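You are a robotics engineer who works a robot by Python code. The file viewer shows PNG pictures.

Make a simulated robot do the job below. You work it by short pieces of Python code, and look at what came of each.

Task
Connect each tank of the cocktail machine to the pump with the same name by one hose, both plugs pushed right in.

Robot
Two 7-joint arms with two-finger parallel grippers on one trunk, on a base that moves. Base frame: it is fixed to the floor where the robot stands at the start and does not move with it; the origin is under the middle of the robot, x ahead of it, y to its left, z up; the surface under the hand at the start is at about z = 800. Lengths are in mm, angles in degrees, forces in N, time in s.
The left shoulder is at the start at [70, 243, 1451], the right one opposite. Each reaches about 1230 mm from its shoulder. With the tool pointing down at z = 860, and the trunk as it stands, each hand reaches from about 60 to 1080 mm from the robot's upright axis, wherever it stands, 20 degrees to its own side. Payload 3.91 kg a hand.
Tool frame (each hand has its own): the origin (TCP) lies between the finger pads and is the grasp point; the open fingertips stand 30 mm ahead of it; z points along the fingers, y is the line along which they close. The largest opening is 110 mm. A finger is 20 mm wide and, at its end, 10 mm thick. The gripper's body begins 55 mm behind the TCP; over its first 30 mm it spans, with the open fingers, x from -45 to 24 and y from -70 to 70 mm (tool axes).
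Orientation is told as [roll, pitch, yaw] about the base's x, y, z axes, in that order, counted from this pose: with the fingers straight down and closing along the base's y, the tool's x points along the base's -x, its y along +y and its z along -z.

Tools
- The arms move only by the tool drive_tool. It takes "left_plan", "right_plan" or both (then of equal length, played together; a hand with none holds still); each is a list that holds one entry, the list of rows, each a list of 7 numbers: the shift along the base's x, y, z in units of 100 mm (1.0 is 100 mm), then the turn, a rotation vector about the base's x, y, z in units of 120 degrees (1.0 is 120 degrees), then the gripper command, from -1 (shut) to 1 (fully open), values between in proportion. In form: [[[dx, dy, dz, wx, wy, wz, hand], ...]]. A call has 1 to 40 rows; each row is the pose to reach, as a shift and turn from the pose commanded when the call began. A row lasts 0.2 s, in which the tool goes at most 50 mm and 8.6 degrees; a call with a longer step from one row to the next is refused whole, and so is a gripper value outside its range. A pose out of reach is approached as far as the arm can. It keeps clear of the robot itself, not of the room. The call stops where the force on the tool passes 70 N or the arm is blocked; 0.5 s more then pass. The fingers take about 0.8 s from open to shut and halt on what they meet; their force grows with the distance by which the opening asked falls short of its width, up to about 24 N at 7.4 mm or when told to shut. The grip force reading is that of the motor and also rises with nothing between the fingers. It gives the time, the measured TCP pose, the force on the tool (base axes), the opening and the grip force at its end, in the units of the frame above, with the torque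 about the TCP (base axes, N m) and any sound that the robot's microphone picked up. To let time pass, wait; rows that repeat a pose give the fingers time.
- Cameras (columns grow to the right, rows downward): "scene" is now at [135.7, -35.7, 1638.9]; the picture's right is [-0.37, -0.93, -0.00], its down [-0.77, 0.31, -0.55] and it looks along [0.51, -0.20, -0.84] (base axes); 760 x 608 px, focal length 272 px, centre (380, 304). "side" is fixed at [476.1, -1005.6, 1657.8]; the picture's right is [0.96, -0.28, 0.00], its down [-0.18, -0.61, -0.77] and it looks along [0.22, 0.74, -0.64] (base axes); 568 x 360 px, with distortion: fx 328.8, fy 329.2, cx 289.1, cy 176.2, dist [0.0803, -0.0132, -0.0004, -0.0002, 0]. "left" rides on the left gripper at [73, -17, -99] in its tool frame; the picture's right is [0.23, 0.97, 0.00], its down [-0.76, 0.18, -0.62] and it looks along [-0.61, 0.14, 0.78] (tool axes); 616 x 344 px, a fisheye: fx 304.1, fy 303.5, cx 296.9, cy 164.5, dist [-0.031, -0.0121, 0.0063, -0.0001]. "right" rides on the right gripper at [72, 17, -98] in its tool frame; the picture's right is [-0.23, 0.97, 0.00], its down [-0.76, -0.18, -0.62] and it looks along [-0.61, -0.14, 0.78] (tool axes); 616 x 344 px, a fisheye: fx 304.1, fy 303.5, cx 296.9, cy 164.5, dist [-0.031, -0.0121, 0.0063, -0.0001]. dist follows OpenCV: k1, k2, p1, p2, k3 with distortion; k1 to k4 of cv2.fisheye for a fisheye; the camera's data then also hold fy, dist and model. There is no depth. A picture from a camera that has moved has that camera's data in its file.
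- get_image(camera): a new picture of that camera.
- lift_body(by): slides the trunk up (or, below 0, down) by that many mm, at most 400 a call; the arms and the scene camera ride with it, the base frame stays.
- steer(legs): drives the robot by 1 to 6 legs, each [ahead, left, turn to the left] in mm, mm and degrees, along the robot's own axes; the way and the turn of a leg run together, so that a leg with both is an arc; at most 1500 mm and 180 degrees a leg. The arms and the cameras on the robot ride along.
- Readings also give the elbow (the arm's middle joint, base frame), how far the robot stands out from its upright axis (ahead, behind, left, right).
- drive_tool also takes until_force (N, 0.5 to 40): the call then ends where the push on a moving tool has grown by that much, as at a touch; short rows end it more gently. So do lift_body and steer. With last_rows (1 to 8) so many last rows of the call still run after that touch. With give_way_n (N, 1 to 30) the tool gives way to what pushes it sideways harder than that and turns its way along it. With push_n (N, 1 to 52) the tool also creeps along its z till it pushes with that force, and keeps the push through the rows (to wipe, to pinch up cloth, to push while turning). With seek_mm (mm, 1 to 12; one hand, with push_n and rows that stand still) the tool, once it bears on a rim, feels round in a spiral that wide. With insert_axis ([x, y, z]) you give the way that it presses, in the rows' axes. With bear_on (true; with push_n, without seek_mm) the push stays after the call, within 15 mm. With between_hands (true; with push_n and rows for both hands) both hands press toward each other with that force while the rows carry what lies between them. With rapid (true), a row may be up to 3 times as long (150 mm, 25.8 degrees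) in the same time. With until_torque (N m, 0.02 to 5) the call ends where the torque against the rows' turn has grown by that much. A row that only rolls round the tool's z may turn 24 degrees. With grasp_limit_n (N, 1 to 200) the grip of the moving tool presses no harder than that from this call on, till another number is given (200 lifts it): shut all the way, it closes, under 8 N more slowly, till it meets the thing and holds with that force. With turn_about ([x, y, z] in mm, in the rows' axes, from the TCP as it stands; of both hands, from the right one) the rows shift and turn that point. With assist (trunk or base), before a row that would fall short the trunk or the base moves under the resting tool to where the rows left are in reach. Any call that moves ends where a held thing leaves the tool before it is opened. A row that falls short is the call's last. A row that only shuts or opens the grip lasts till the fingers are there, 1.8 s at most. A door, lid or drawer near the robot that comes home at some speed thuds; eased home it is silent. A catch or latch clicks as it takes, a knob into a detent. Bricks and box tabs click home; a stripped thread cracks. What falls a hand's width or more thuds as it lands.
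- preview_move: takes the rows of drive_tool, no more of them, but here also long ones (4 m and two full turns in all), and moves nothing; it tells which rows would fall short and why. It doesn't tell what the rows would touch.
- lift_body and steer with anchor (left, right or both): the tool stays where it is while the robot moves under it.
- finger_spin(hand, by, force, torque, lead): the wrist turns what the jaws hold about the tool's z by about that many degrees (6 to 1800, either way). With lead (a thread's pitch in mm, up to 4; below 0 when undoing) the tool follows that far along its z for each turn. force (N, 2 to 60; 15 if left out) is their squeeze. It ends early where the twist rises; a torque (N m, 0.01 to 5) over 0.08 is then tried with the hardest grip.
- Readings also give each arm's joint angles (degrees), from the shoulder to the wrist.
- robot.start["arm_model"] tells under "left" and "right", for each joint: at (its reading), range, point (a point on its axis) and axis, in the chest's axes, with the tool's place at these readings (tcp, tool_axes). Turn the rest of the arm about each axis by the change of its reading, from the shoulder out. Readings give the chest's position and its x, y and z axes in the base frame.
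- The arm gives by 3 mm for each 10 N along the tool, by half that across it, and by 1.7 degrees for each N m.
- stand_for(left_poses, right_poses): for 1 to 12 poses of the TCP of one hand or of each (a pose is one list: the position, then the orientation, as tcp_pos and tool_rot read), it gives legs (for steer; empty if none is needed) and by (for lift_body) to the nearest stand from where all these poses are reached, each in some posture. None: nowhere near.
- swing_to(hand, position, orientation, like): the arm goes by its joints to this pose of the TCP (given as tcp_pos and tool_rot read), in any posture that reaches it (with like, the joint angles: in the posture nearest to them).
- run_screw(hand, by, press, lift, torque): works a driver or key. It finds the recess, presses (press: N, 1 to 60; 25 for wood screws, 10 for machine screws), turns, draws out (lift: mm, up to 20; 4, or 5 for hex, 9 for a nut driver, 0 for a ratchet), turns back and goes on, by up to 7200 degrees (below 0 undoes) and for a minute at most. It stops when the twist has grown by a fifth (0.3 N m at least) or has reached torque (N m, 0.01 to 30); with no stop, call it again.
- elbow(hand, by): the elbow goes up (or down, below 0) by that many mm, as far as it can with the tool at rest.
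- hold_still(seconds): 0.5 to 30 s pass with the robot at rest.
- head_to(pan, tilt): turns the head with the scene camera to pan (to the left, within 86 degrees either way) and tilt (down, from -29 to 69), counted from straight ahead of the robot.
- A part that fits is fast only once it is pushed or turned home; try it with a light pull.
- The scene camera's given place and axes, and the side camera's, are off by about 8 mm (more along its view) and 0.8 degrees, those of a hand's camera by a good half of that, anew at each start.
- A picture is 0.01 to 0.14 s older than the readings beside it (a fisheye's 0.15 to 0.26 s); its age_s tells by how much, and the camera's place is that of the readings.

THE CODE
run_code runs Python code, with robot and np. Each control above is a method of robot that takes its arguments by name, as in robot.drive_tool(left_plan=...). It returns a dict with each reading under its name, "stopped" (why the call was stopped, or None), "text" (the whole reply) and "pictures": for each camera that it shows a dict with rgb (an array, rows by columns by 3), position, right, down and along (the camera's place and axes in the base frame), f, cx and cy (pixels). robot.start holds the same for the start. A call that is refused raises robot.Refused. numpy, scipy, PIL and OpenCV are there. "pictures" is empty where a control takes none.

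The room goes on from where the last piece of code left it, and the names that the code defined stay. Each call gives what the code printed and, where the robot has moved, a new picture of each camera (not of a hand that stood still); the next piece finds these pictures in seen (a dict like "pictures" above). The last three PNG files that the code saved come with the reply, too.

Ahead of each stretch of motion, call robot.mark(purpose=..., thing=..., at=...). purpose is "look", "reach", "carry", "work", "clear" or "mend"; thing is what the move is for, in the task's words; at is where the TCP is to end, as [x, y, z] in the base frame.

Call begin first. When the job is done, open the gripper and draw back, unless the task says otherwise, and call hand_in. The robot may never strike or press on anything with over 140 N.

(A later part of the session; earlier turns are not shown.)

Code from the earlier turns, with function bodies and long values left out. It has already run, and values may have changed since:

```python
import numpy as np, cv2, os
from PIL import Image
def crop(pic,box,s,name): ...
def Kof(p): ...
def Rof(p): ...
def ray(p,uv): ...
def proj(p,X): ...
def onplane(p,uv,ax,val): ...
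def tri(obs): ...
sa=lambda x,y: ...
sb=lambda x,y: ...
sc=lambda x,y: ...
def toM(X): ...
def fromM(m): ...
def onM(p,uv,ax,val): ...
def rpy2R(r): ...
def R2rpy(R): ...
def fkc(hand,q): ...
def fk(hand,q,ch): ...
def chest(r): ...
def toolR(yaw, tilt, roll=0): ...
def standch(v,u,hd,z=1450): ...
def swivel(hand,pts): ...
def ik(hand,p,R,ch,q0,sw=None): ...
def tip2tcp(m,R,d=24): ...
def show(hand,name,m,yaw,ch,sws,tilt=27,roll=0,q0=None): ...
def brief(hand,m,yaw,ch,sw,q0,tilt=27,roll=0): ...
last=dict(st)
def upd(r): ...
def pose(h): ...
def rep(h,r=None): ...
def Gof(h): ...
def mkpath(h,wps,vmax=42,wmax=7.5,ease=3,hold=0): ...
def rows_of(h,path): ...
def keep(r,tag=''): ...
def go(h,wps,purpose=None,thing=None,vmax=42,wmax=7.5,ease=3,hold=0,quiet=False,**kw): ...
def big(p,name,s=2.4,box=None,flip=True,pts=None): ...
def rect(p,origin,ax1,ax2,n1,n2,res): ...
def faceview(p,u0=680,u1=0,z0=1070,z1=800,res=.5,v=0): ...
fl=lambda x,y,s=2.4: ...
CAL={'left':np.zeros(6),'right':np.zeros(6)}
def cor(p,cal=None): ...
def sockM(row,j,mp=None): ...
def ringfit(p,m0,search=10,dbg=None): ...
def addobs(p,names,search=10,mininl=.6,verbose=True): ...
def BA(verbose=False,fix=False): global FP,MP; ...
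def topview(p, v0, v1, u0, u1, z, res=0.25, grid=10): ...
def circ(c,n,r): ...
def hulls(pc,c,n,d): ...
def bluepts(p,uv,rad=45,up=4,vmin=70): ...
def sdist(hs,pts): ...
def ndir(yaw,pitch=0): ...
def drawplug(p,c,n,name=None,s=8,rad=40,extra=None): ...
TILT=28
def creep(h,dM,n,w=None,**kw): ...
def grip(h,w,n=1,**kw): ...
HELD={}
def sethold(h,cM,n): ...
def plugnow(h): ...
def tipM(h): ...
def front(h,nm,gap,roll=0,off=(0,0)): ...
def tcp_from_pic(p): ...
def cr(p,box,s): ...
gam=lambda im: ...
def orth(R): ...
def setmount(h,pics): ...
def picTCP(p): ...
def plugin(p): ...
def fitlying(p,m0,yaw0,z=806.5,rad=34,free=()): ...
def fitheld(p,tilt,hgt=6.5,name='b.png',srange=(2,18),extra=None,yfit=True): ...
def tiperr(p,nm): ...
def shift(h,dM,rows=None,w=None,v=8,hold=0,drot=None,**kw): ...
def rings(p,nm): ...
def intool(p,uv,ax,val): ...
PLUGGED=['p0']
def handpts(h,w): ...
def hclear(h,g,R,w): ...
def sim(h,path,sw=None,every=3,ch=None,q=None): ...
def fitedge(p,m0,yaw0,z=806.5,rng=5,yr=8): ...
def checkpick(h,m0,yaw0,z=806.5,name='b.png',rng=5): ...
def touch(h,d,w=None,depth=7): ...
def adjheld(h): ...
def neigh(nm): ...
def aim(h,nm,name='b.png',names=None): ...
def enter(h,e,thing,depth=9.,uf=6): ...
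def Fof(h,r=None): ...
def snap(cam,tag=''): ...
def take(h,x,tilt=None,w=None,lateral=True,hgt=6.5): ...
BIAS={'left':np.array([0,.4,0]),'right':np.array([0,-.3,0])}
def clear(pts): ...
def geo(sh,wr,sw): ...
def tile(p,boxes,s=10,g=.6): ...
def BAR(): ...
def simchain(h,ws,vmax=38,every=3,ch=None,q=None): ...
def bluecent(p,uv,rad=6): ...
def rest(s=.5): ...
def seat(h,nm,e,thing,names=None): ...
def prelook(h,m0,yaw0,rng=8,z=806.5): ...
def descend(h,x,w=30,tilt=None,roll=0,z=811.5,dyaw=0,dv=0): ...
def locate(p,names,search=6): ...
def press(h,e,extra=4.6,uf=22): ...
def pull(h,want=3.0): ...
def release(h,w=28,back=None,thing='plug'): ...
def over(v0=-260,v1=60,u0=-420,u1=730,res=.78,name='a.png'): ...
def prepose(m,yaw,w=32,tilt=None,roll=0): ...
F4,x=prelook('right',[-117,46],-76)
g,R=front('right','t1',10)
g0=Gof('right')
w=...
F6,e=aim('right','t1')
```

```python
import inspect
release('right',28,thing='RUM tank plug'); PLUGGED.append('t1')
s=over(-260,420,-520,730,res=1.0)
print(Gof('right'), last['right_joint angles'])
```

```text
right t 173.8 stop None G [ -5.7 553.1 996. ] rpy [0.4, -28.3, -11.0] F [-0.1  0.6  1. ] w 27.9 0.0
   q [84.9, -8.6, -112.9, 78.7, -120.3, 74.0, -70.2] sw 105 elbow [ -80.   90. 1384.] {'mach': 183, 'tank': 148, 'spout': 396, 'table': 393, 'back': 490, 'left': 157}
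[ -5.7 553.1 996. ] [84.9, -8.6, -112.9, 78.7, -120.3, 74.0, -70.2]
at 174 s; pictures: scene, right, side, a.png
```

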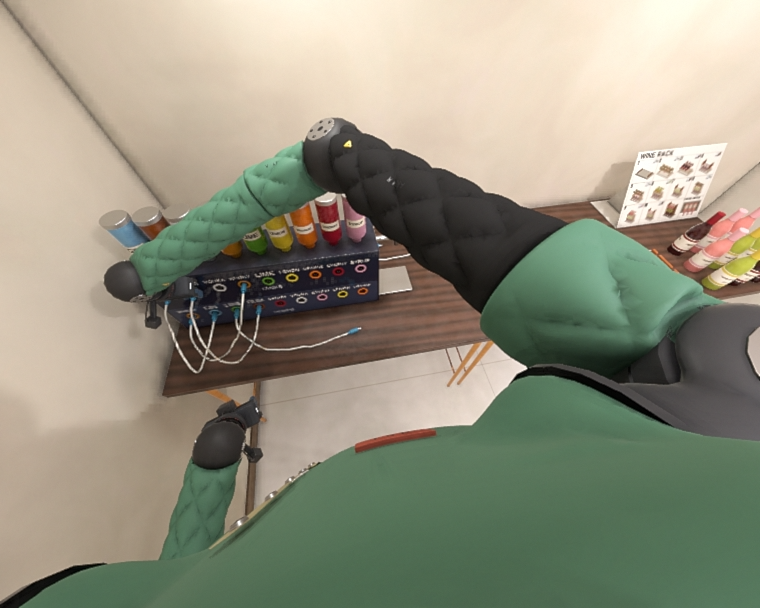

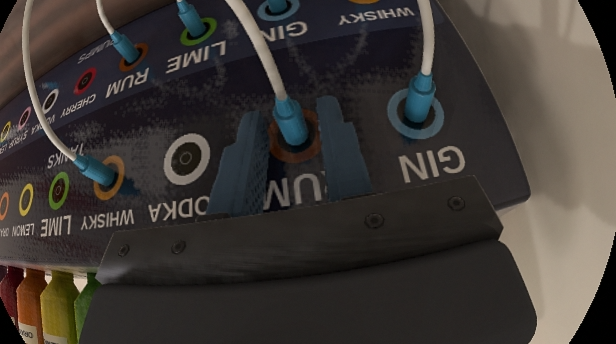

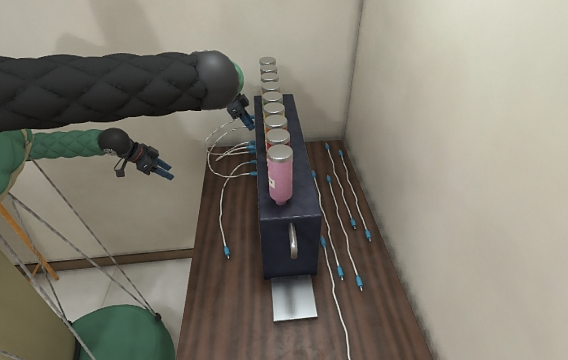

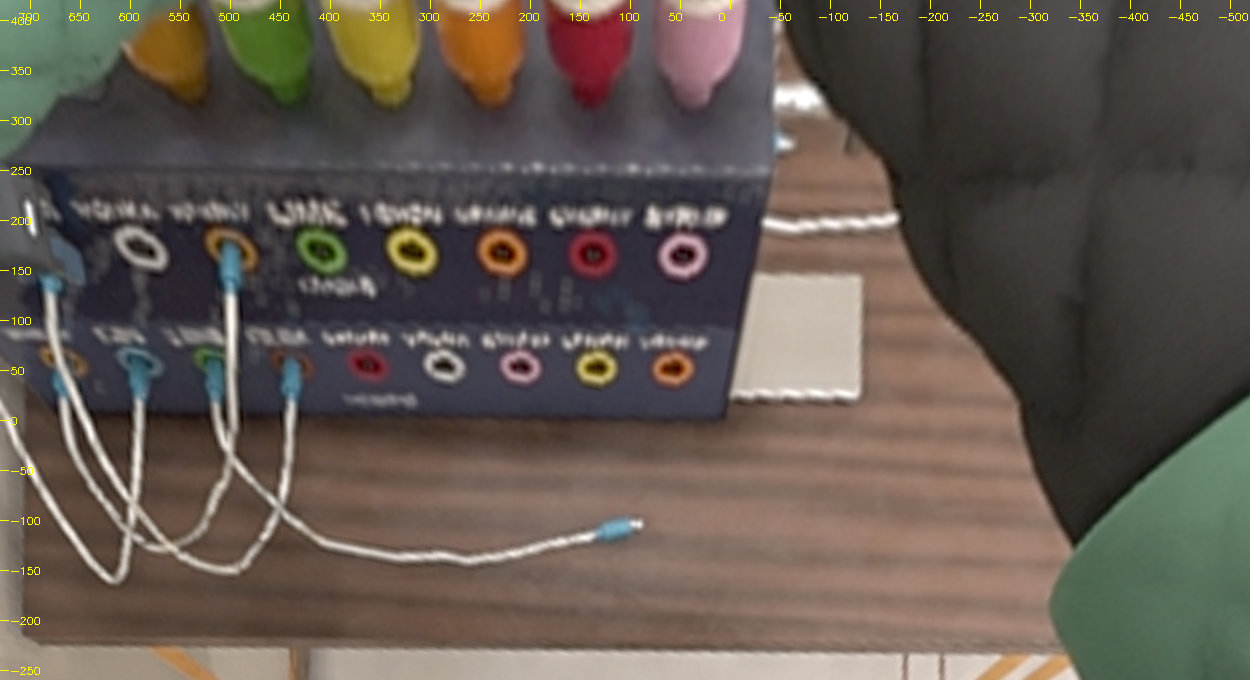

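```python
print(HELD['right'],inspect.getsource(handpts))
for roll in [0,8,15,22,-8]:
    g,R=front('right','p4',-13,roll=roll); print(roll,g,hclear('right',fromM(g),R,12.5))
g0=Gof('right')
w=[(g0+[-24,0,38],None,None),(np.array([-110,380,1075]),toolR(-15,26),30),(np.array([-90,-30,1060]),toolR(-55,26),32),(np.array([90,-270,960]),toolR(-85,27),32),prepose([195,-345],-90)]
simchain('right',[w],vmax=42,every=2)
```

```text
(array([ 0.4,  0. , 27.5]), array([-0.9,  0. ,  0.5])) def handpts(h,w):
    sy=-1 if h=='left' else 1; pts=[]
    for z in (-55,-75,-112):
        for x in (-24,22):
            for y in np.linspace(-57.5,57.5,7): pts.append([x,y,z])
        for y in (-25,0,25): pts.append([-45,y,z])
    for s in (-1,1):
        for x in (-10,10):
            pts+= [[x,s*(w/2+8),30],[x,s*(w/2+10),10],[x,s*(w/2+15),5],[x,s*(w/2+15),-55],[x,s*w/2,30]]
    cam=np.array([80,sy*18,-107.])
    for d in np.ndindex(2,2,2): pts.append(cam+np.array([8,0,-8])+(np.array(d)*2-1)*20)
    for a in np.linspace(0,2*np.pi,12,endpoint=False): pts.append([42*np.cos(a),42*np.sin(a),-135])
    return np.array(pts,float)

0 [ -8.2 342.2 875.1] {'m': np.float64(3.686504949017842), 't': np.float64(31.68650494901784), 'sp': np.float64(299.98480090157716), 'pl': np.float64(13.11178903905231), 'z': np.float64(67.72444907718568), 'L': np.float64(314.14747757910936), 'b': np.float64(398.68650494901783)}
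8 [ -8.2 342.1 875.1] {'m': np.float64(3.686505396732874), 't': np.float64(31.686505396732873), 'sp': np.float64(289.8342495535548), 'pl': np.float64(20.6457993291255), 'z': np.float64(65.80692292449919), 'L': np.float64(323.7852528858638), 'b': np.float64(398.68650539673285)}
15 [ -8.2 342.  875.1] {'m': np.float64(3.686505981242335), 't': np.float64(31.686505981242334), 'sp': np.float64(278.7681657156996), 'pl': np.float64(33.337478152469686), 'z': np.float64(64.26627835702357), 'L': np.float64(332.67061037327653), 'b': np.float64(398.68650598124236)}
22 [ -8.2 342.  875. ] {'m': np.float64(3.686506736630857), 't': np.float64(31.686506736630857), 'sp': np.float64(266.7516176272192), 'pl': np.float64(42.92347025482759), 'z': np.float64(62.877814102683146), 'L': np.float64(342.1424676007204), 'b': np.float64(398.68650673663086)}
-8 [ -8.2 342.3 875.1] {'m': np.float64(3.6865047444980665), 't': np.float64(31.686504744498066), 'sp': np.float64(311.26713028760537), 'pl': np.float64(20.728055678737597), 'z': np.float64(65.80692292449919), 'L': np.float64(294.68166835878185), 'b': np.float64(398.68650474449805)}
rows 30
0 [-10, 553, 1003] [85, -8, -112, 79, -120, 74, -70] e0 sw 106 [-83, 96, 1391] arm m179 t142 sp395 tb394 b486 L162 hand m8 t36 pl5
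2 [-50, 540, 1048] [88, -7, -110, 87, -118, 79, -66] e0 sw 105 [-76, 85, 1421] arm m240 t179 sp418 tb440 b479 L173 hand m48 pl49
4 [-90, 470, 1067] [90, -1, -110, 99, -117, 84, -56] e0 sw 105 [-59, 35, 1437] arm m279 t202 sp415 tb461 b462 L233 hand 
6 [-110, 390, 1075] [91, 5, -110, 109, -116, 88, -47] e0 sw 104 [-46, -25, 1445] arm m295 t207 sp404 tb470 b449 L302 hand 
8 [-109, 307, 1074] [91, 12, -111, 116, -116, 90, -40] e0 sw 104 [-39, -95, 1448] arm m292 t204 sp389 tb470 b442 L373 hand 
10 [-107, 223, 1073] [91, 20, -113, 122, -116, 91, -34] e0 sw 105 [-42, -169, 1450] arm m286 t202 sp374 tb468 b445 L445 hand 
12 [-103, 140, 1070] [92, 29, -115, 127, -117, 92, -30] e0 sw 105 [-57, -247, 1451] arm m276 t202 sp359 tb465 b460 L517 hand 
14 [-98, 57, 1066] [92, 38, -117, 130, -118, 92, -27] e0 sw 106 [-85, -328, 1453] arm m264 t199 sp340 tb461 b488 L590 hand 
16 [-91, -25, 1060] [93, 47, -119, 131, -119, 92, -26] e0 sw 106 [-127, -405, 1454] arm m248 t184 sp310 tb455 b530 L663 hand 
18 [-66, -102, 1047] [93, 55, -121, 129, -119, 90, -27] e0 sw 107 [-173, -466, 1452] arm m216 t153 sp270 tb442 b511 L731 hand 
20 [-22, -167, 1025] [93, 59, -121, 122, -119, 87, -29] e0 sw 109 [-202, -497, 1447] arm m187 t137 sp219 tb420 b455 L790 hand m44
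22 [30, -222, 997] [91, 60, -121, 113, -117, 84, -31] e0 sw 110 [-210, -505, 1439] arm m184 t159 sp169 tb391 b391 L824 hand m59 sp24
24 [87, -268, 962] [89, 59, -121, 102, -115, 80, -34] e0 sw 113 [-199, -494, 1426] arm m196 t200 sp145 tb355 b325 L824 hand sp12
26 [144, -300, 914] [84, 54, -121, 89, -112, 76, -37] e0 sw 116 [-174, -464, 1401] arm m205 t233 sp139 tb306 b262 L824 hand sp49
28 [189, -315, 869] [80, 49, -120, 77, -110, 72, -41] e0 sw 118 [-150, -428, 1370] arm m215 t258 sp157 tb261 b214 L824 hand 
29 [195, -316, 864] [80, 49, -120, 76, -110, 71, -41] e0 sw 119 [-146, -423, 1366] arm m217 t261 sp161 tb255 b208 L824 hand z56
at 174 s; pictures: none, as the robot has not moved
```

```python
w=[(g0+[-24,0,38],None,None),(np.array([-110,380,1075]),toolR(-15,26),30),(np.array([-105,-70,1060]),toolR(-55,26),32),(np.array([60,-305,975]),toolR(-84,27),32),prepose([195,-345],-90)]
simchain('right',[w],vmax=44,every=2)
go('right',w,'reach','hose for CHERRY (pump plug)',vmax=44)
rest(); p=snap('right','pre'); Image.fromarray(topview(p,100,290,-440,-250,806,res=.25)).save('a.png')
```

```text
rows 30
0 [-10, 553, 1004] [85, -8, -112, 79, -120, 74, -70] e0 sw 106 [-83, 96, 1392] arm m180 t143 sp395 tb395 b486 L162 hand m8 t36 pl5
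2 [-53, 538, 1049] [88, -7, -110, 88, -118, 79, -65] e0 sw 105 [-75, 83, 1422] arm m242 t181 sp418 tb441 b478 L175 hand m50 pl51
4 [-92, 463, 1068] [90, -1, -110, 100, -116, 85, -55] e0 sw 105 [-58, 30, 1438] arm m281 t203 sp414 tb462 b461 L239 hand 
6 [-110, 379, 1075] [91, 6, -110, 110, -116, 88, -46] e0 sw 104 [-44, -35, 1445] arm m296 t207 sp402 tb470 b447 L312 hand 
8 [-110, 291, 1074] [91, 14, -112, 117, -116, 90, -39] e0 sw 105 [-39, -108, 1449] arm m292 t205 sp387 tb469 b442 L387 hand 
10 [-109, 204, 1073] [92, 22, -113, 124, -117, 91, -34] e0 sw 105 [-45, -187, 1451] arm m287 t205 sp372 tb468 b448 L464 hand 
12 [-108, 117, 1070] [92, 31, -116, 129, -118, 92, -30] e0 sw 106 [-63, -270, 1454] arm m280 t207 sp359 tb465 b466 L540 hand 
14 [-107, 30, 1066] [93, 41, -118, 133, -120, 92, -28] e0 sw 106 [-98, -355, 1455] arm m270 t209 sp341 tb461 b501 L617 hand 
16 [-105, -56, 1061] [94, 51, -121, 134, -121, 91, -27] e0 sw 107 [-149, -437, 1456] arm m258 t201 sp317 tb456 b552 L695 hand 
18 [-88, -140, 1050] [94, 60, -123, 133, -122, 90, -29] e0 sw 108 [-208, -503, 1455] arm m238 t190 sp288 tb445 b535 L770 hand 
20 [-48, -213, 1031] [94, 66, -124, 126, -122, 87, -32] e0 sw 109 [-249, -538, 1451] arm m224 t191 sp242 tb426 b483 L824 hand 
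22 [5, -274, 1006] [93, 67, -124, 116, -119, 83, -34] e0 sw 111 [-258, -545, 1446] arm m229 t215 sp203 tb400 b418 L824 hand sp53
24 [71, -307, 968] [90, 63, -123, 103, -116, 79, -35] e0 sw 113 [-227, -520, 1433] arm m232 t238 sp173 tb361 b341 L824 hand sp34
26 [138, -314, 915] [85, 56, -122, 89, -113, 75, -37] e0 sw 117 [-181, -473, 1405] arm m219 t246 sp149 tb307 b268 L824 hand sp53
28 [189, -316, 869] [81, 49, -121, 77, -110, 72, -40] e0 sw 119 [-149, -428, 1373] arm m216 t259 sp158 tb261 b215 L824 hand 
29 [195, -316, 863] [80, 49, -121, 76, -109, 71, -41] e0 sw 119 [-145, -422, 1368] arm m217 t261 sp161 tb255 b208 L824 hand z56
right t 180.9 stop None G [ 194.2 -315.   861. ] rpy [0.1, -27.9, -99.9] F [ 0.4  0.1 -0.4] w 30.8 0.1
   q [80.2, 48.5, -120.5, 76.1, -110.2, 71.2, -40.1] sw 119 elbow [-143. -432. 1367.] {'mach': 211, 'tank': 254, 'spout': 152, 'table': 262, 'back': 218, 'left': 831}
    {"right joints allow a turn about the tool's z of": [220.0, -130.0], 'stops so far': 1}
at 181 s; pictures: scene, right, side, a.png
```

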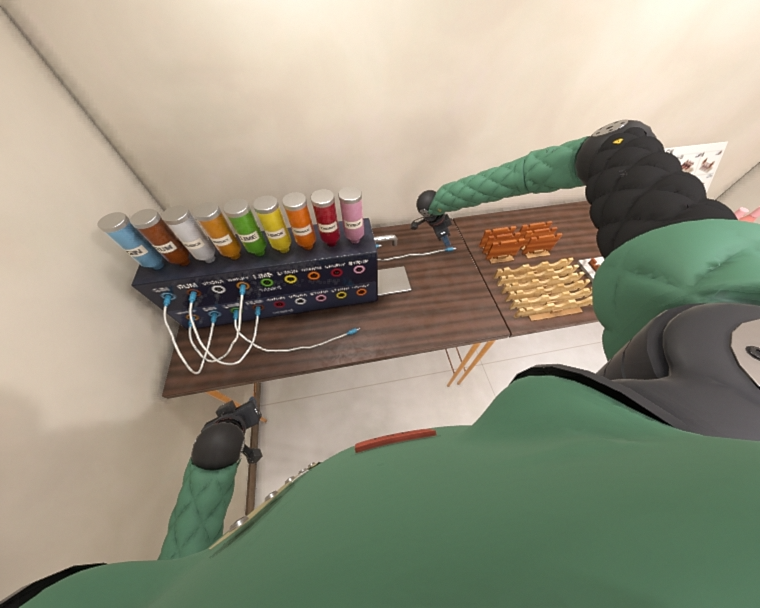

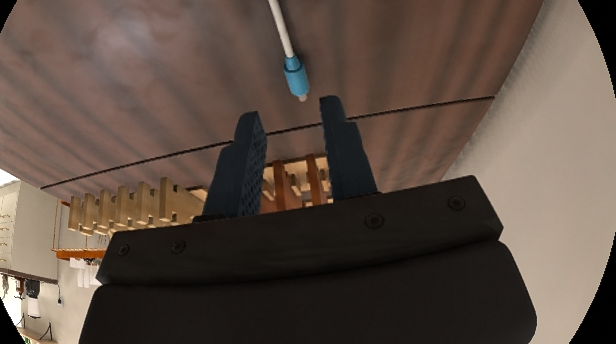

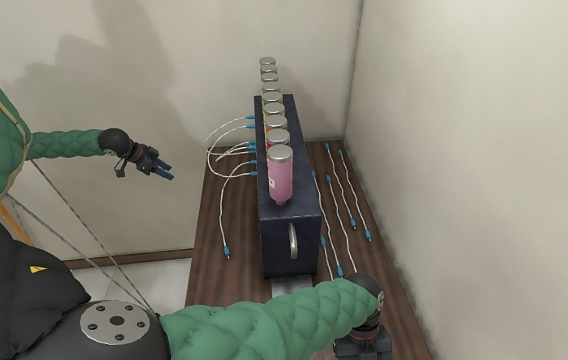

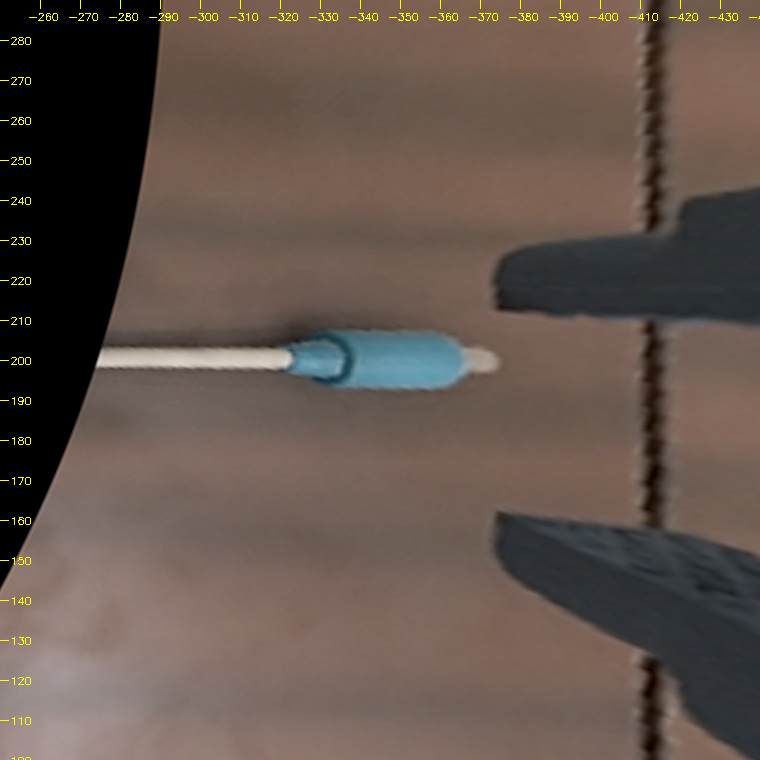

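```python
x=fitedge(p,[200,-346],-90,z=806.5,rng=8); print(x); drawplug(p,fromM([x[0],x[1],806.5]),ndir(x[2]),'c.png',s=7,rad=60)
assert abs(x[0]-200)<4 and abs(x[1]+346)<6 and abs(x[2]+90)<6
descend('right',x); rest(); q=take('right',x)
```

```text
plug [ 200.2 -344.4  -91.1] score 1.90
[ 200.2 -344.4  -91.1]
plug [ 200.8 -345.7  -91.3] score 1.59
needed shift [-0.5 -2.2  0. ] along 2.2 yaw diff -0.2 G [ 201.3 -341.9  812.2]
right t 185.9 stop stopped in row 8 (right hand): the force on the tool changed by as much as was asked; the commanded pose now lies on the row's line, as far along as the tool got G [ 198.7 -340.7  807.2] rpy [-0.1, -28.1, -101.2] F [-0.7 -0.3  0.5] w 30.7 0.0
   q [75.4, 46.4, -120.1, 68.9, -109.5, 67.4, -41.7] sw 121 elbow [-136. -416. 1334.] {'mach': 237, 'tank': 280, 'spout': 173, 'table': 208, 'back': 211, 'left': 831}
right t 186.4 stop None G [ 197.4 -341.5  807.1] rpy [-0.3, -28.0, -101.2] F [-0.3  0.2 -0.5] w 12.7 24.5
   q [75.4, 46.5, -120.0, 68.9, -109.5, 67.5, -41.7] sw 121 elbow [-136. -416. 1334.] {'mach': 238, 'tank': 281, 'spout': 174, 'table': 208, 'back': 211, 'left': 831}
    {'left_mean force': [-0.31, 0.2, 0.09], 'right_mean force': [0.71, 0.13, 0.85], "right joints allow a turn about the tool's z of": [220.0, -130.0], 'stops so far': 1}
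held s 11.0 dy -1.0 score 8.82 [-2.8 -1.  29.5]
at 186 s; pictures: scene, right, side, c.png, a.png, b.png
```

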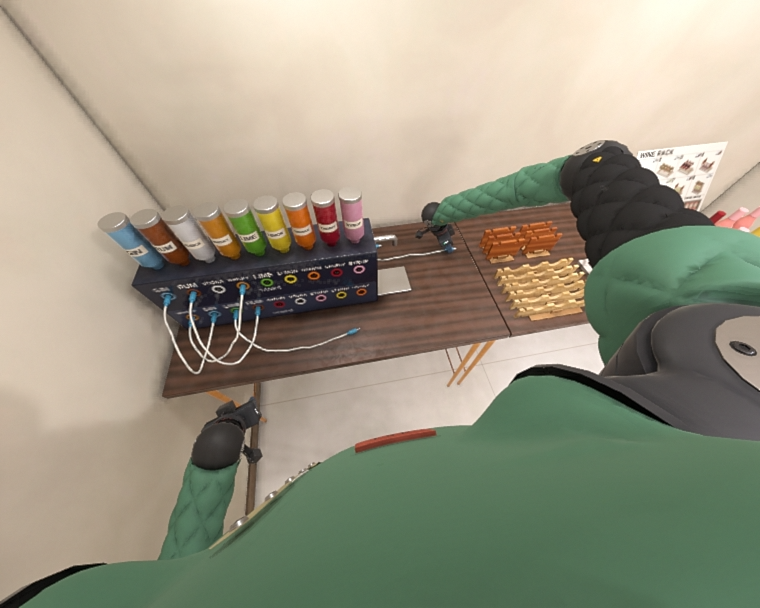

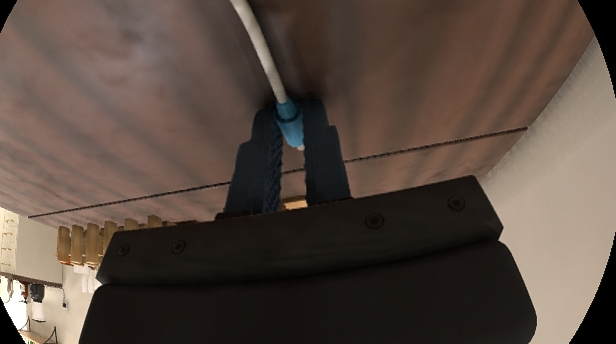

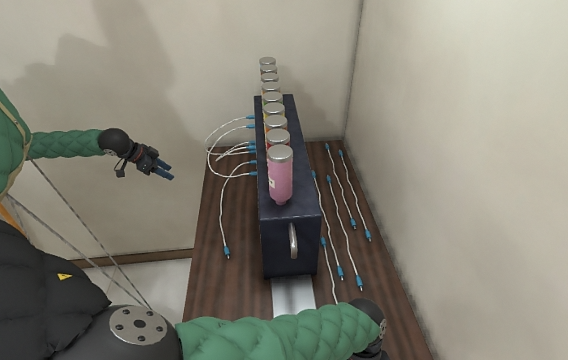

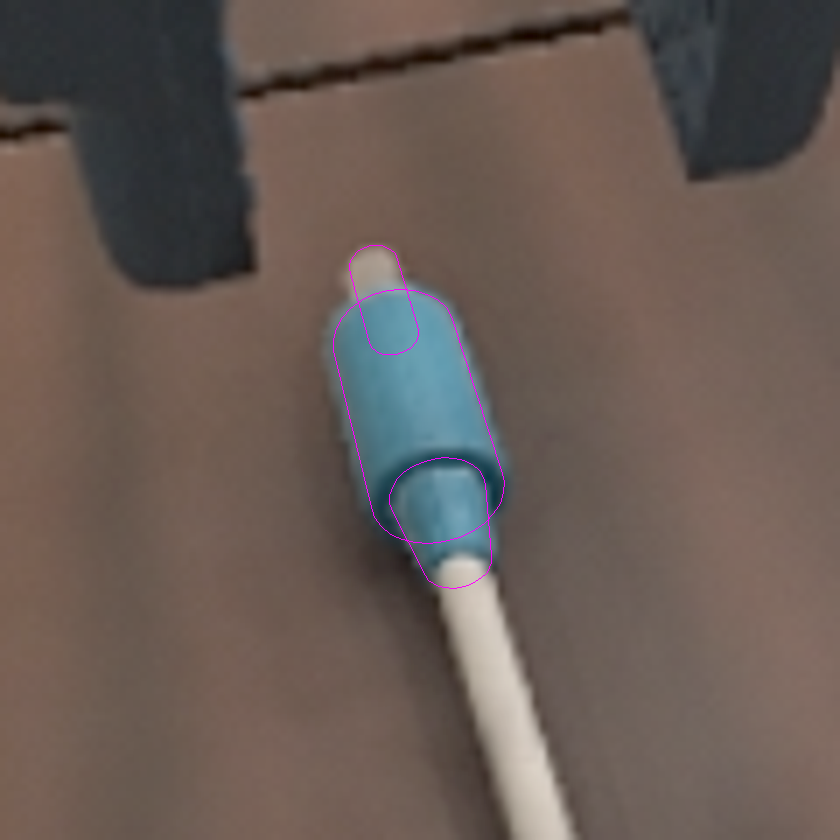

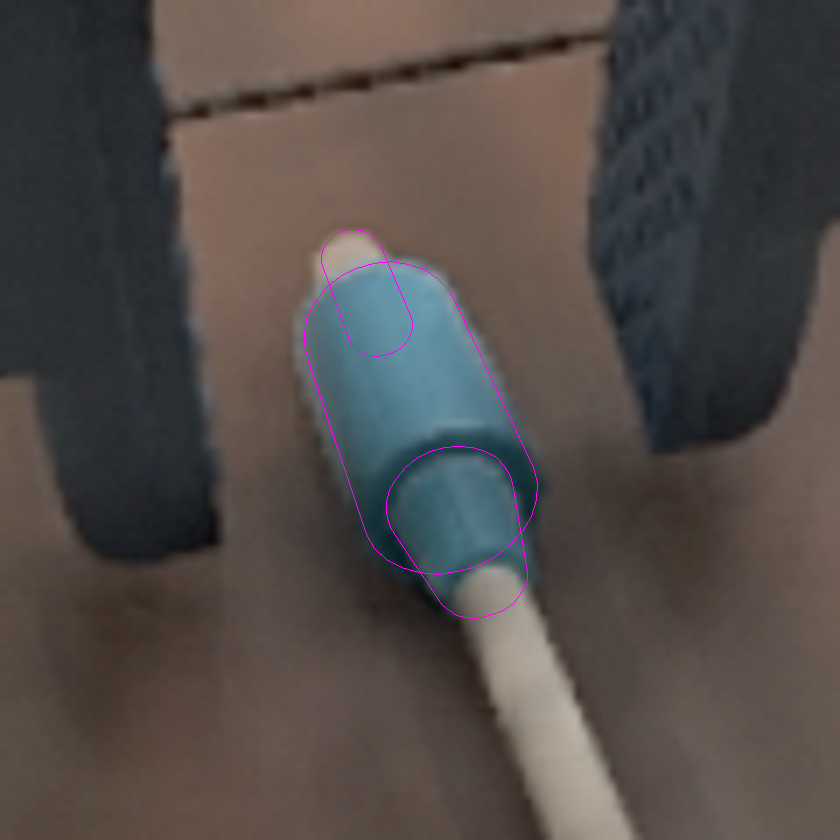

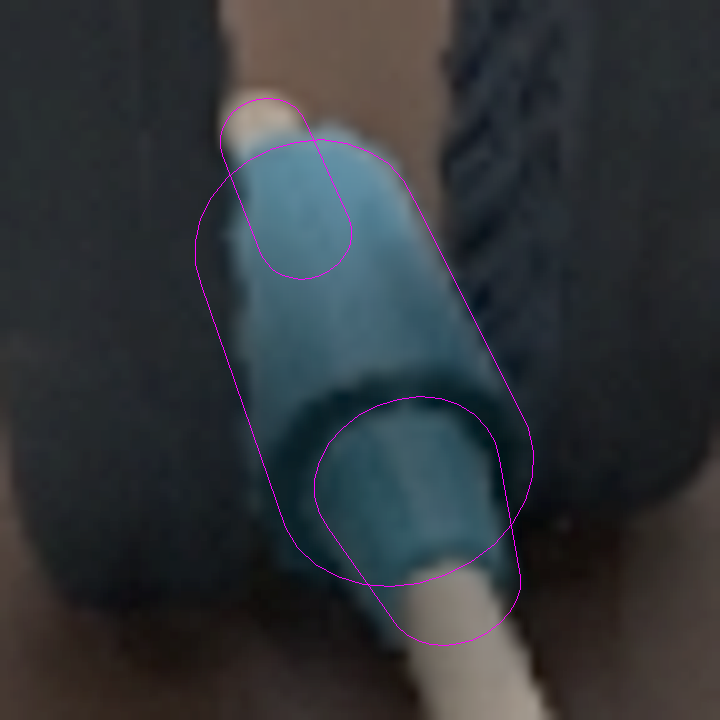

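```python
print(HELD['right'])
g0=Gof('right'); g,R=front('right','p4',10,roll=8)
wA=[(g0+[0,-3,40],None,None),(np.array([190,-345,1050]),toolR(-90,24),None),(np.array([130,-335,1230]),toolR(-88,16),None),(np.array([-20,-270,1262]),toolR(-75,16),None),(np.array([-110,-150,1262]),toolR(-58,18),None)]
wB=[(np.array([-118,-90,1225]),toolR(-48,20),None),(np.array([-105,48,1120]),toolR(-24,24),None),(np.array([-92,230,960]),toolR(-4,28,5),None),(g+[-20,-8,4],R,None),(g,R,None)]
simchain('right',[wA,wB],vmax=38,every=2)
```

```text
(array([-0.5,  0. , 28. ]), array([-0.9,  0. ,  0.5]))
rows 23
0 [200, -341, 816] [76, 47, -120, 69, -109, 68, -42] e0 sw 121 [-142, -416, 1337] arm m243 t287 sp182 tb208 b200 L831 hand z8
2 [200, -344, 875] [81, 50, -120, 75, -109, 72, -42] e0 sw 118 [-152, -441, 1372] arm m246 t290 sp189 tb267 b200 L831 hand 
4 [197, -345, 949] [86, 54, -119, 81, -108, 76, -44] e0 sw 115 [-170, -470, 1410] arm m264 t293 sp217 tb342 b204 L831 hand 
6 [192, -345, 1022] [92, 58, -117, 86, -107, 80, -46] e0 sw 111 [-193, -497, 1441] arm m302 t298 sp265 tb419 b210 L831 hand 
8 [184, -344, 1095] [97, 62, -116, 91, -104, 85, -49] e0 sw 107 [-218, -520, 1467] arm m354 t311 sp324 tb495 b220 L831 hand 
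10 [166, -342, 1165] [101, 66, -113, 95, -101, 89, -51] e0 sw 103 [-247, -543, 1486] arm m414 t341 sp388 tb571 b238 L831 hand 
12 [131, -335, 1229] [106, 70, -111, 101, -98, 93, -51] e0 sw 98 [-281, -566, 1498] arm m469 t373 sp445 tb638 b274 L831 hand 
14 [66, -314, 1251] [109, 74, -110, 112, -98, 97, -50] e0 sw 95 [-318, -589, 1495] arm m476 t369 sp456 tb660 b344 L831 hand 
16 [0, -283, 1261] [110, 78, -109, 122, -98, 99, -50] e0 sw 94 [-345, -603, 1489] arm m469 t357 sp462 tb670 b416 L831 hand 
18 [-56, -236, 1262] [110, 78, -109, 131, -98, 99, -48] e0 sw 94 [-346, -604, 1490] arm m457 t342 sp466 tb670 b480 L831 hand 
20 [-97, -176, 1262] [110, 74, -109, 138, -98, 99, -46] e0 sw 95 [-312, -585, 1503] arm m448 t330 sp476 tb669 b531 L831 hand 
22 [-110, -150, 1262] [110, 71, -108, 140, -98, 98, -44] e0 sw 96 [-291, -571, 1511] arm m447 t328 sp482 tb668 b549 L808 hand 
rows 20
0 [-111, -144, 1258] [110, 70, -109, 140, -98, 98, -44] e0 sw 96 [-285, -567, 1512] arm m443 t324 sp480 tb665 b551 L802 hand 
2 [-118, -95, 1228] [106, 63, -110, 142, -103, 95, -44] e0 sw 99 [-234, -529, 1516] arm m413 t298 sp460 tb632 b570 L754 hand 
4 [-115, -35, 1185] [102, 55, -112, 141, -110, 92, -45] e0 sw 102 [-173, -470, 1509] arm m376 t269 sp428 tb587 b576 L700 hand 
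6 [-108, 23, 1140] [98, 47, -114, 138, -117, 89, -48] e0 sw 104 [-125, -409, 1491] arm m338 t247 sp398 tb539 b528 L651 hand 
8 [-103, 80, 1093] [94, 39, -116, 135, -124, 87, -49] e0 sw 105 [-91, -350, 1464] arm m302 t229 sp371 tb490 b494 L607 hand 
10 [-100, 136, 1043] [90, 33, -117, 130, -132, 83, -50] e0 sw 105 [-68, -294, 1431] arm m268 t206 sp341 tb438 b471 L566 hand 
12 [-96, 191, 994] [86, 27, -119, 125, -138, 80, -52] e0 sw 105 [-55, -242, 1396] arm m238 t181 sp311 tb386 b458 L526 hand 
14 [-89, 247, 946] [82, 21, -119, 118, -141, 77, -52] e0 sw 104 [-50, -189, 1360] arm m208 t156 sp283 tb337 b453 L480 hand 
16 [-73, 303, 901] [78, 16, -119, 109, -143, 72, -54] e0 sw 103 [-52, -142, 1327] arm m175 t135 sp258 tb291 b455 L434 hand 
18 [-39, 340, 876] [77, 13, -119, 101, -142, 68, -57] e0 sw 103 [-55, -112, 1312] arm m140 t119 sp243 tb266 b458 L400 hand m34 pl38
19 [-32, 342, 875] [77, 13, -118, 100, -142, 67, -57] e0 sw 103 [-55, -111, 1313] arm m134 t117 sp242 tb265 b458 L398 hand m27 t55 pl33
at 186 s; pictures: none, as the robot has not moved
```

```python
go('right',wA,'carry','hose for CHERRY (pump plug)',vmax=36,until_force=None) if False else go('right',wA,'carry','hose for CHERRY (pump plug)',vmax=36)
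rest(.6); s=over(-260,420,-520,730,res=1.0)
```

```text
right t 191.8 stop None G [-112.7 -151.7 1259.9] rpy [0.3, -18.1, -68.0] F [-0.   0.7 -1.4] w 12.7 23.7
   q [109.6, 70.8, -108.4, 140.3, -98.6, 98.2, -43.7] sw 96 elbow [-288. -575. 1507.] {'mach': 457, 'tank': 341, 'spout': 494, 'table': 673, 'back': 566, 'left': 807}
    {"right joints allow a turn about the tool's z of": [210.0, -120.0], 'stops so far': 1}
at 193 s; pictures: scene, right, side, a.png
```

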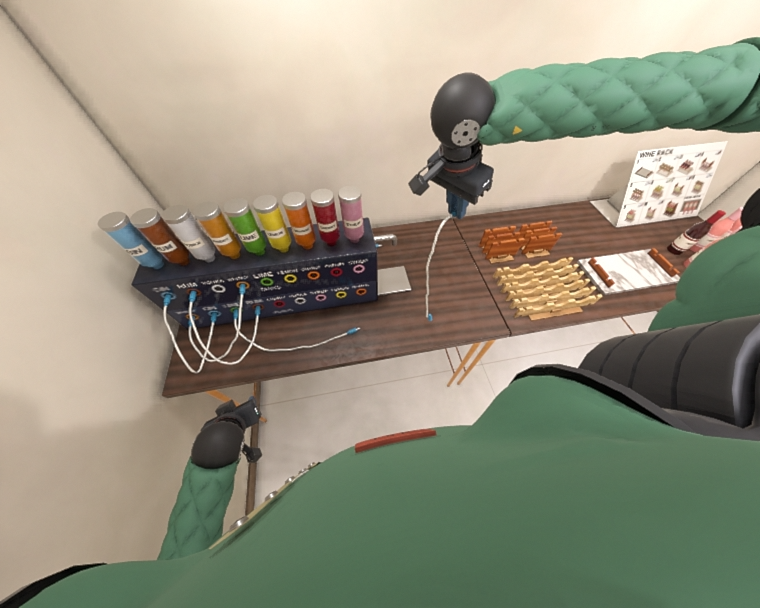

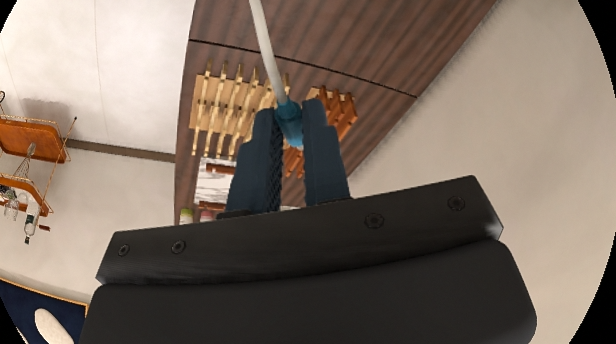

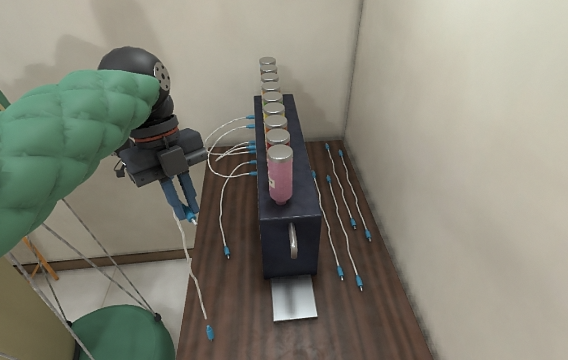

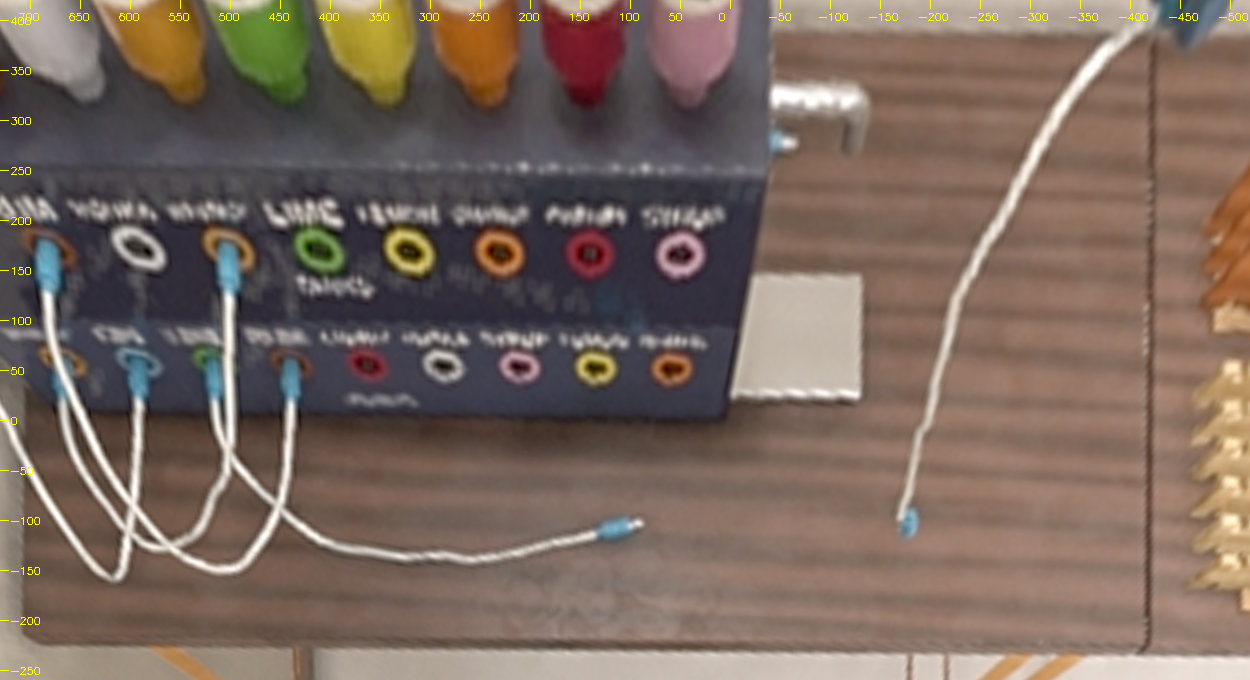

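```python
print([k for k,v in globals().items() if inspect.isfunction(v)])
s=snap('scene'); sd=snap('side')
big(s,'a.png',s=5,box=(380,180,500,350),flip=False); big(sd,'b.png',s=4,box=(140,180,300,360),flip=False)
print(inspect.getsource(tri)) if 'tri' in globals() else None
```

```text
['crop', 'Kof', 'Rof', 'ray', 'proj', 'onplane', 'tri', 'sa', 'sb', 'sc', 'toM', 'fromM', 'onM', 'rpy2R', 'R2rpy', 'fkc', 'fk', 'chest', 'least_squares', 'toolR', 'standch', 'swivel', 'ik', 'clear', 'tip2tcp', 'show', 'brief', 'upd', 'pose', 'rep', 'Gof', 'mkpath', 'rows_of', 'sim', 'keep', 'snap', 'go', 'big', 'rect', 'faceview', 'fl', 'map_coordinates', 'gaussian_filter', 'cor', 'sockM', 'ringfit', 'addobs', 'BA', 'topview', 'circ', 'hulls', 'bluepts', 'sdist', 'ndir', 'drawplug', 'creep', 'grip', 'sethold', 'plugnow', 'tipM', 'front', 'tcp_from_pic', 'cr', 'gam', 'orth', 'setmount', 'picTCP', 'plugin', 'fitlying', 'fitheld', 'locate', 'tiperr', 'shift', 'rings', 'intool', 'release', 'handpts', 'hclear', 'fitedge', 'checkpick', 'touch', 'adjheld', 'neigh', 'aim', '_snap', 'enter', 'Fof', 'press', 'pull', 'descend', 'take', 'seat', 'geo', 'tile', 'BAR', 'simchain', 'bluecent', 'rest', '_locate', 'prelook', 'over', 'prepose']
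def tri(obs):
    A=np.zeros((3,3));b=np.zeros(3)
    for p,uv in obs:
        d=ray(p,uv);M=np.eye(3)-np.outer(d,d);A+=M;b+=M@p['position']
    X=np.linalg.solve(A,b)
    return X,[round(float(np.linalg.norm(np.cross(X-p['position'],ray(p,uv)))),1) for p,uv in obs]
at 196 s; pictures: a.png, b.png
```

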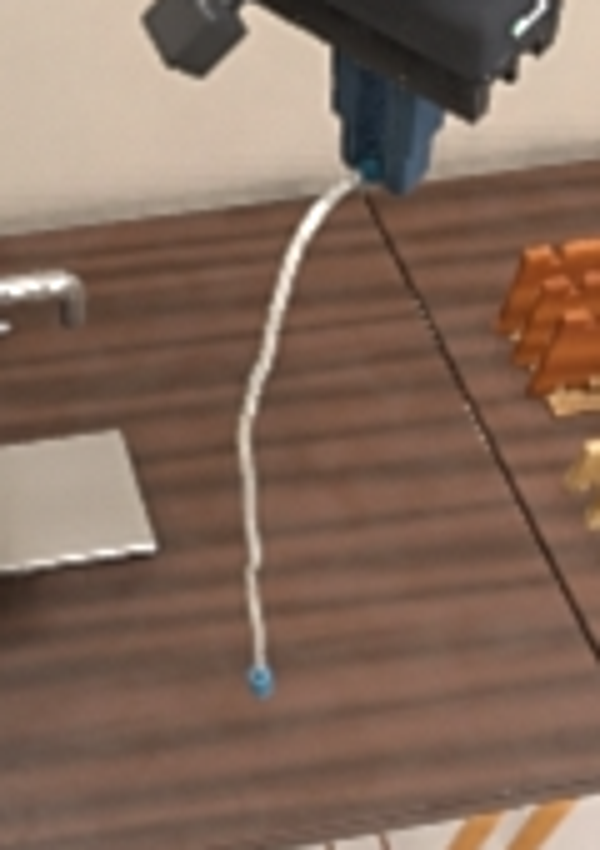

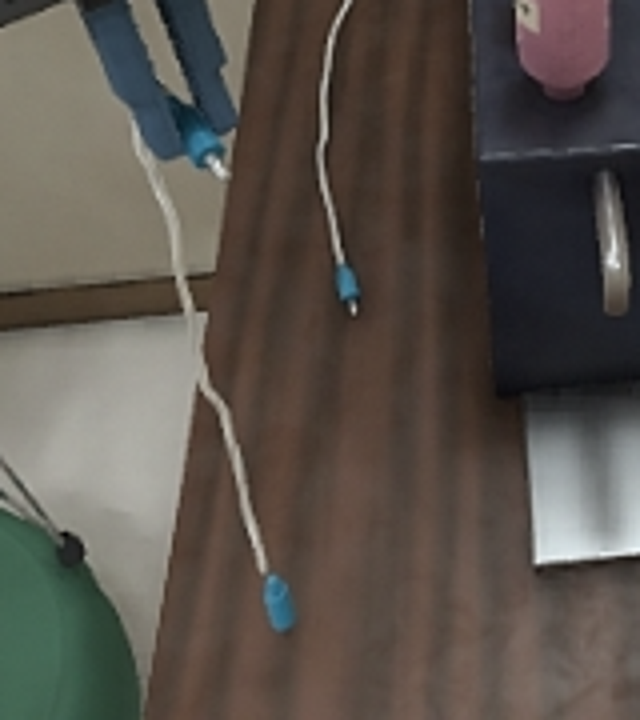

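```python
c=lambda p: cor(p) if p['cam'] in CAL else p
X,e=tri([(c(s),(431.6,316)),(c(sd),(209.6,330.8))]); print(toM(X),e, list(CAL))
```

```text
[-133.2 -156.4  854.7] [0.9, 0.9] ['left', 'right', 'scene', 'side']
at 196 s; pictures: none, as the robot has not moved
```

```python
g,R=front('right','p4',10,roll=8)
wB=[(np.array([-125,-95,1222]),toolR(-48,20),None),(np.array([-118,48,1115]),toolR(-24,24),None),(np.array([-96,230,960]),toolR(-4,28,5),None),(g+[-20,-8,4],R,None),(g,R,None)]
go('right',wB,'carry','hose for CHERRY (pump plug)',vmax=34)
rest(.8); s=over(); p,e=aim('right','p4')
```

```text
right t 201.3 stop None G [-31.  344.1 874.4] rpy [8.9, -27.7, -15.1] F [ 0.5 -0.3 -0.1] w 12.7 23.7
   q [76.9, 12.7, -118.7, 99.8, -142.2, 67.0, -57.3] sw 103 elbow [ -53. -116. 1311.] {'mach': 142, 'tank': 121, 'spout': 250, 'table': 269, 'back': 462, 'left': 392}
    {"right joints allow a turn about the tool's z of": [260.0, -140.0], 'stops so far': 1}
rings ['p1', 'p2', 'p3', 'p5', 'p6', 'p7'] fit [ 0.14 -0.85 -1.71  0.09  0.   -0.  ] rms 0.03
tip - socket [-7.9   0.89 -1.38] yaw -0.1 pitch -0.2
at 202 s; pictures: scene, right, side, a.png, b.png
```

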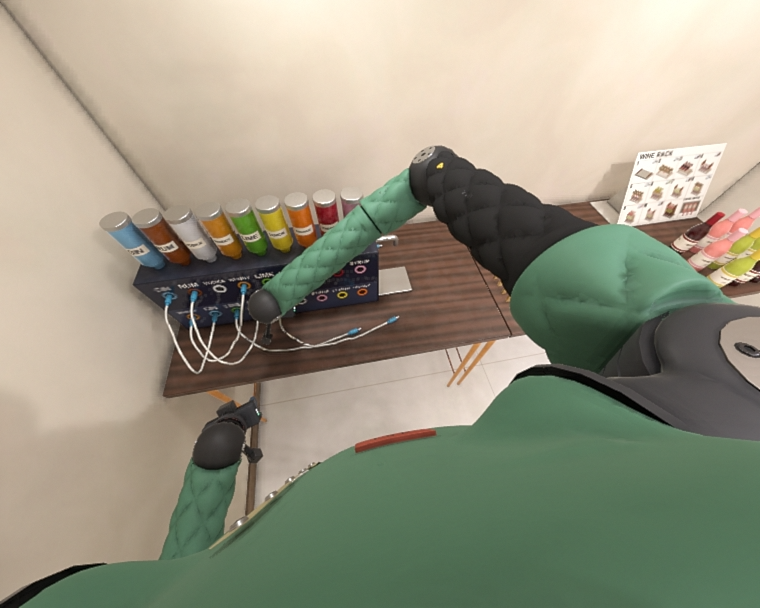

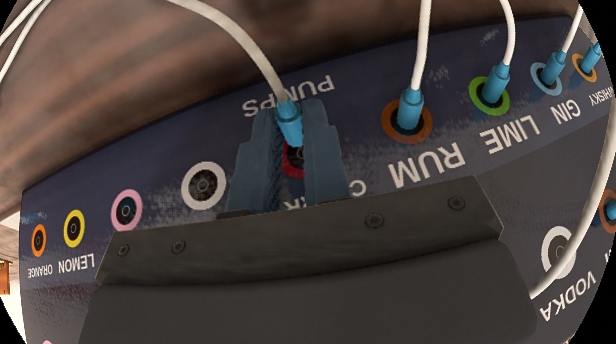

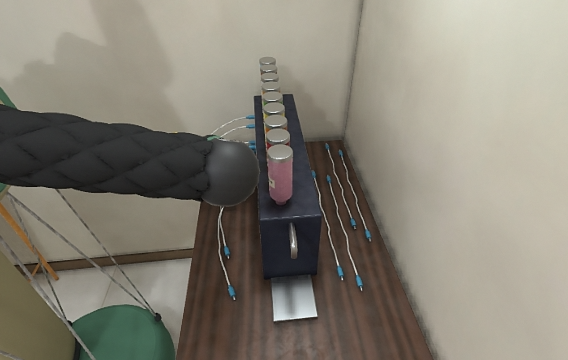

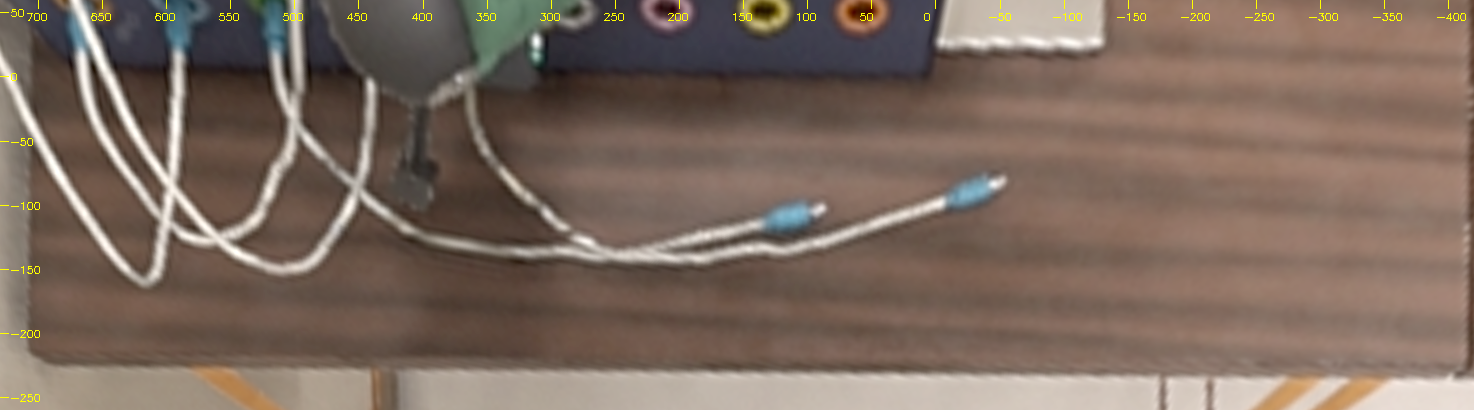

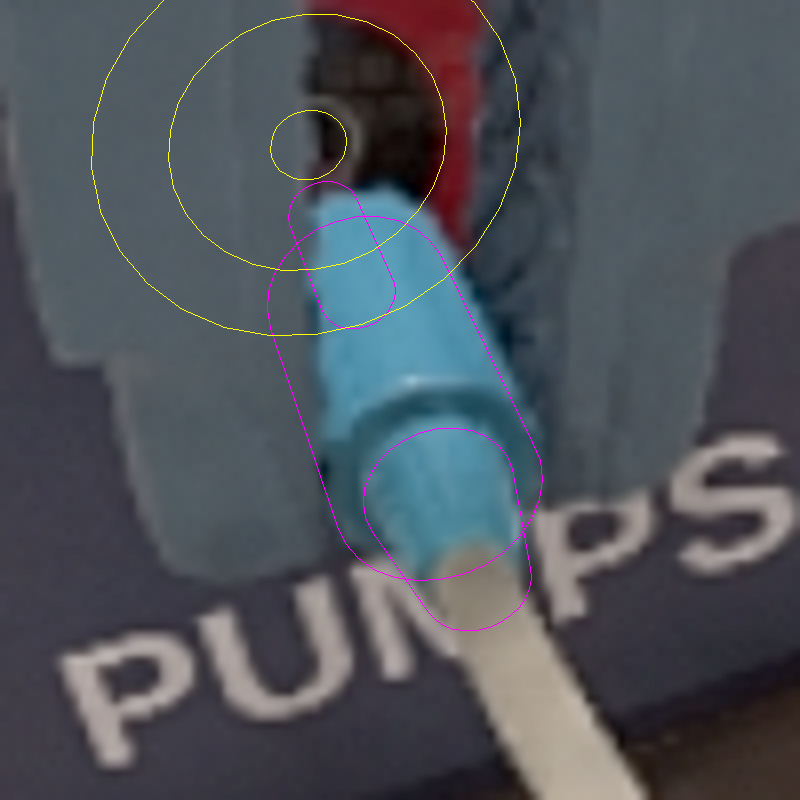

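```python
def side2(ps,name='a.png',box=(255,80,325,170),s=9,g=.7):
    ims=[]
    for pp in ps:
        im=Image.fromarray(np.ascontiguousarray(pp['rgb']).astype(np.uint8)).crop(box); im=np.array(im.resize((im.width*s,im.height*s),Image.BICUBIC))[::-1,::-1]
        im=np.clip(255*(im/255.)**g,0,255).astype(np.uint8).copy()
        for y in range(0,im.shape[0],90): im[y,::6]=(255,255,0)
        for x_ in range(0,im.shape[1],90): im[::6,x_]=(255,255,0)
        ims.append(im)
    Image.fromarray(np.concatenate(ims,1)).save(name)
side2([q,p]); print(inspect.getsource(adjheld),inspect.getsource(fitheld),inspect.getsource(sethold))
```

```text
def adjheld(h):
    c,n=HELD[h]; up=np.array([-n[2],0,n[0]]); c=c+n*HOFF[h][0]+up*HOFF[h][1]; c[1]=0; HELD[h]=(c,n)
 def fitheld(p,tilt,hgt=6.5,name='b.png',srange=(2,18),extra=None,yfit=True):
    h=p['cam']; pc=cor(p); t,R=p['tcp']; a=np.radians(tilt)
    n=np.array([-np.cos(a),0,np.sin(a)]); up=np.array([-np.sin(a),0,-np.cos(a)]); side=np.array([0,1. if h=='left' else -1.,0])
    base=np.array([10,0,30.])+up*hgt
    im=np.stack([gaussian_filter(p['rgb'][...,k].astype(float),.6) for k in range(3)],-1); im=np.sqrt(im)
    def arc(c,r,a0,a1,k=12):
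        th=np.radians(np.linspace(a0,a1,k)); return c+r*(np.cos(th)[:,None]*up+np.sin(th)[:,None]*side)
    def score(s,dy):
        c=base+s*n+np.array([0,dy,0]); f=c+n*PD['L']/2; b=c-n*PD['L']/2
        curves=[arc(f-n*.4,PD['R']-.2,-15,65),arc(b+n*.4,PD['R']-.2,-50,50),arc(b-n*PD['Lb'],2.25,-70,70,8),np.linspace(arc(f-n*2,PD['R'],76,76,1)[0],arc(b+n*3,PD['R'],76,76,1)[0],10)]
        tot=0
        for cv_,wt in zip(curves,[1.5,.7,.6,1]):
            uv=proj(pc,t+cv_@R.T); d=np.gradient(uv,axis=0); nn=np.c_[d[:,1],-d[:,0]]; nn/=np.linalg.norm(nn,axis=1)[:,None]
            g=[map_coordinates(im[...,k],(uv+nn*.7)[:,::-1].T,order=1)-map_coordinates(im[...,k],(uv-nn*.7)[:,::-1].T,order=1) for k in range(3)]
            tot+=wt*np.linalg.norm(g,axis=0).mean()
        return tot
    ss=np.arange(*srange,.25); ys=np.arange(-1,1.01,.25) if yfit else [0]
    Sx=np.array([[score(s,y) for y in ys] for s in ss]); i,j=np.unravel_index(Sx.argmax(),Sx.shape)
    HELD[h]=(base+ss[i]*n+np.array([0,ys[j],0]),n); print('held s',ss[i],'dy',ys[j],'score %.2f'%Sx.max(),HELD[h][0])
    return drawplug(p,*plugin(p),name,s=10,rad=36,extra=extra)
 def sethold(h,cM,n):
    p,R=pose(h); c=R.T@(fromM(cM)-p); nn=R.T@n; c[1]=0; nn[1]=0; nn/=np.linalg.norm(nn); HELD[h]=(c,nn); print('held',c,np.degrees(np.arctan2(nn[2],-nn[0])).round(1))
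at 202 s; pictures: a.png
```

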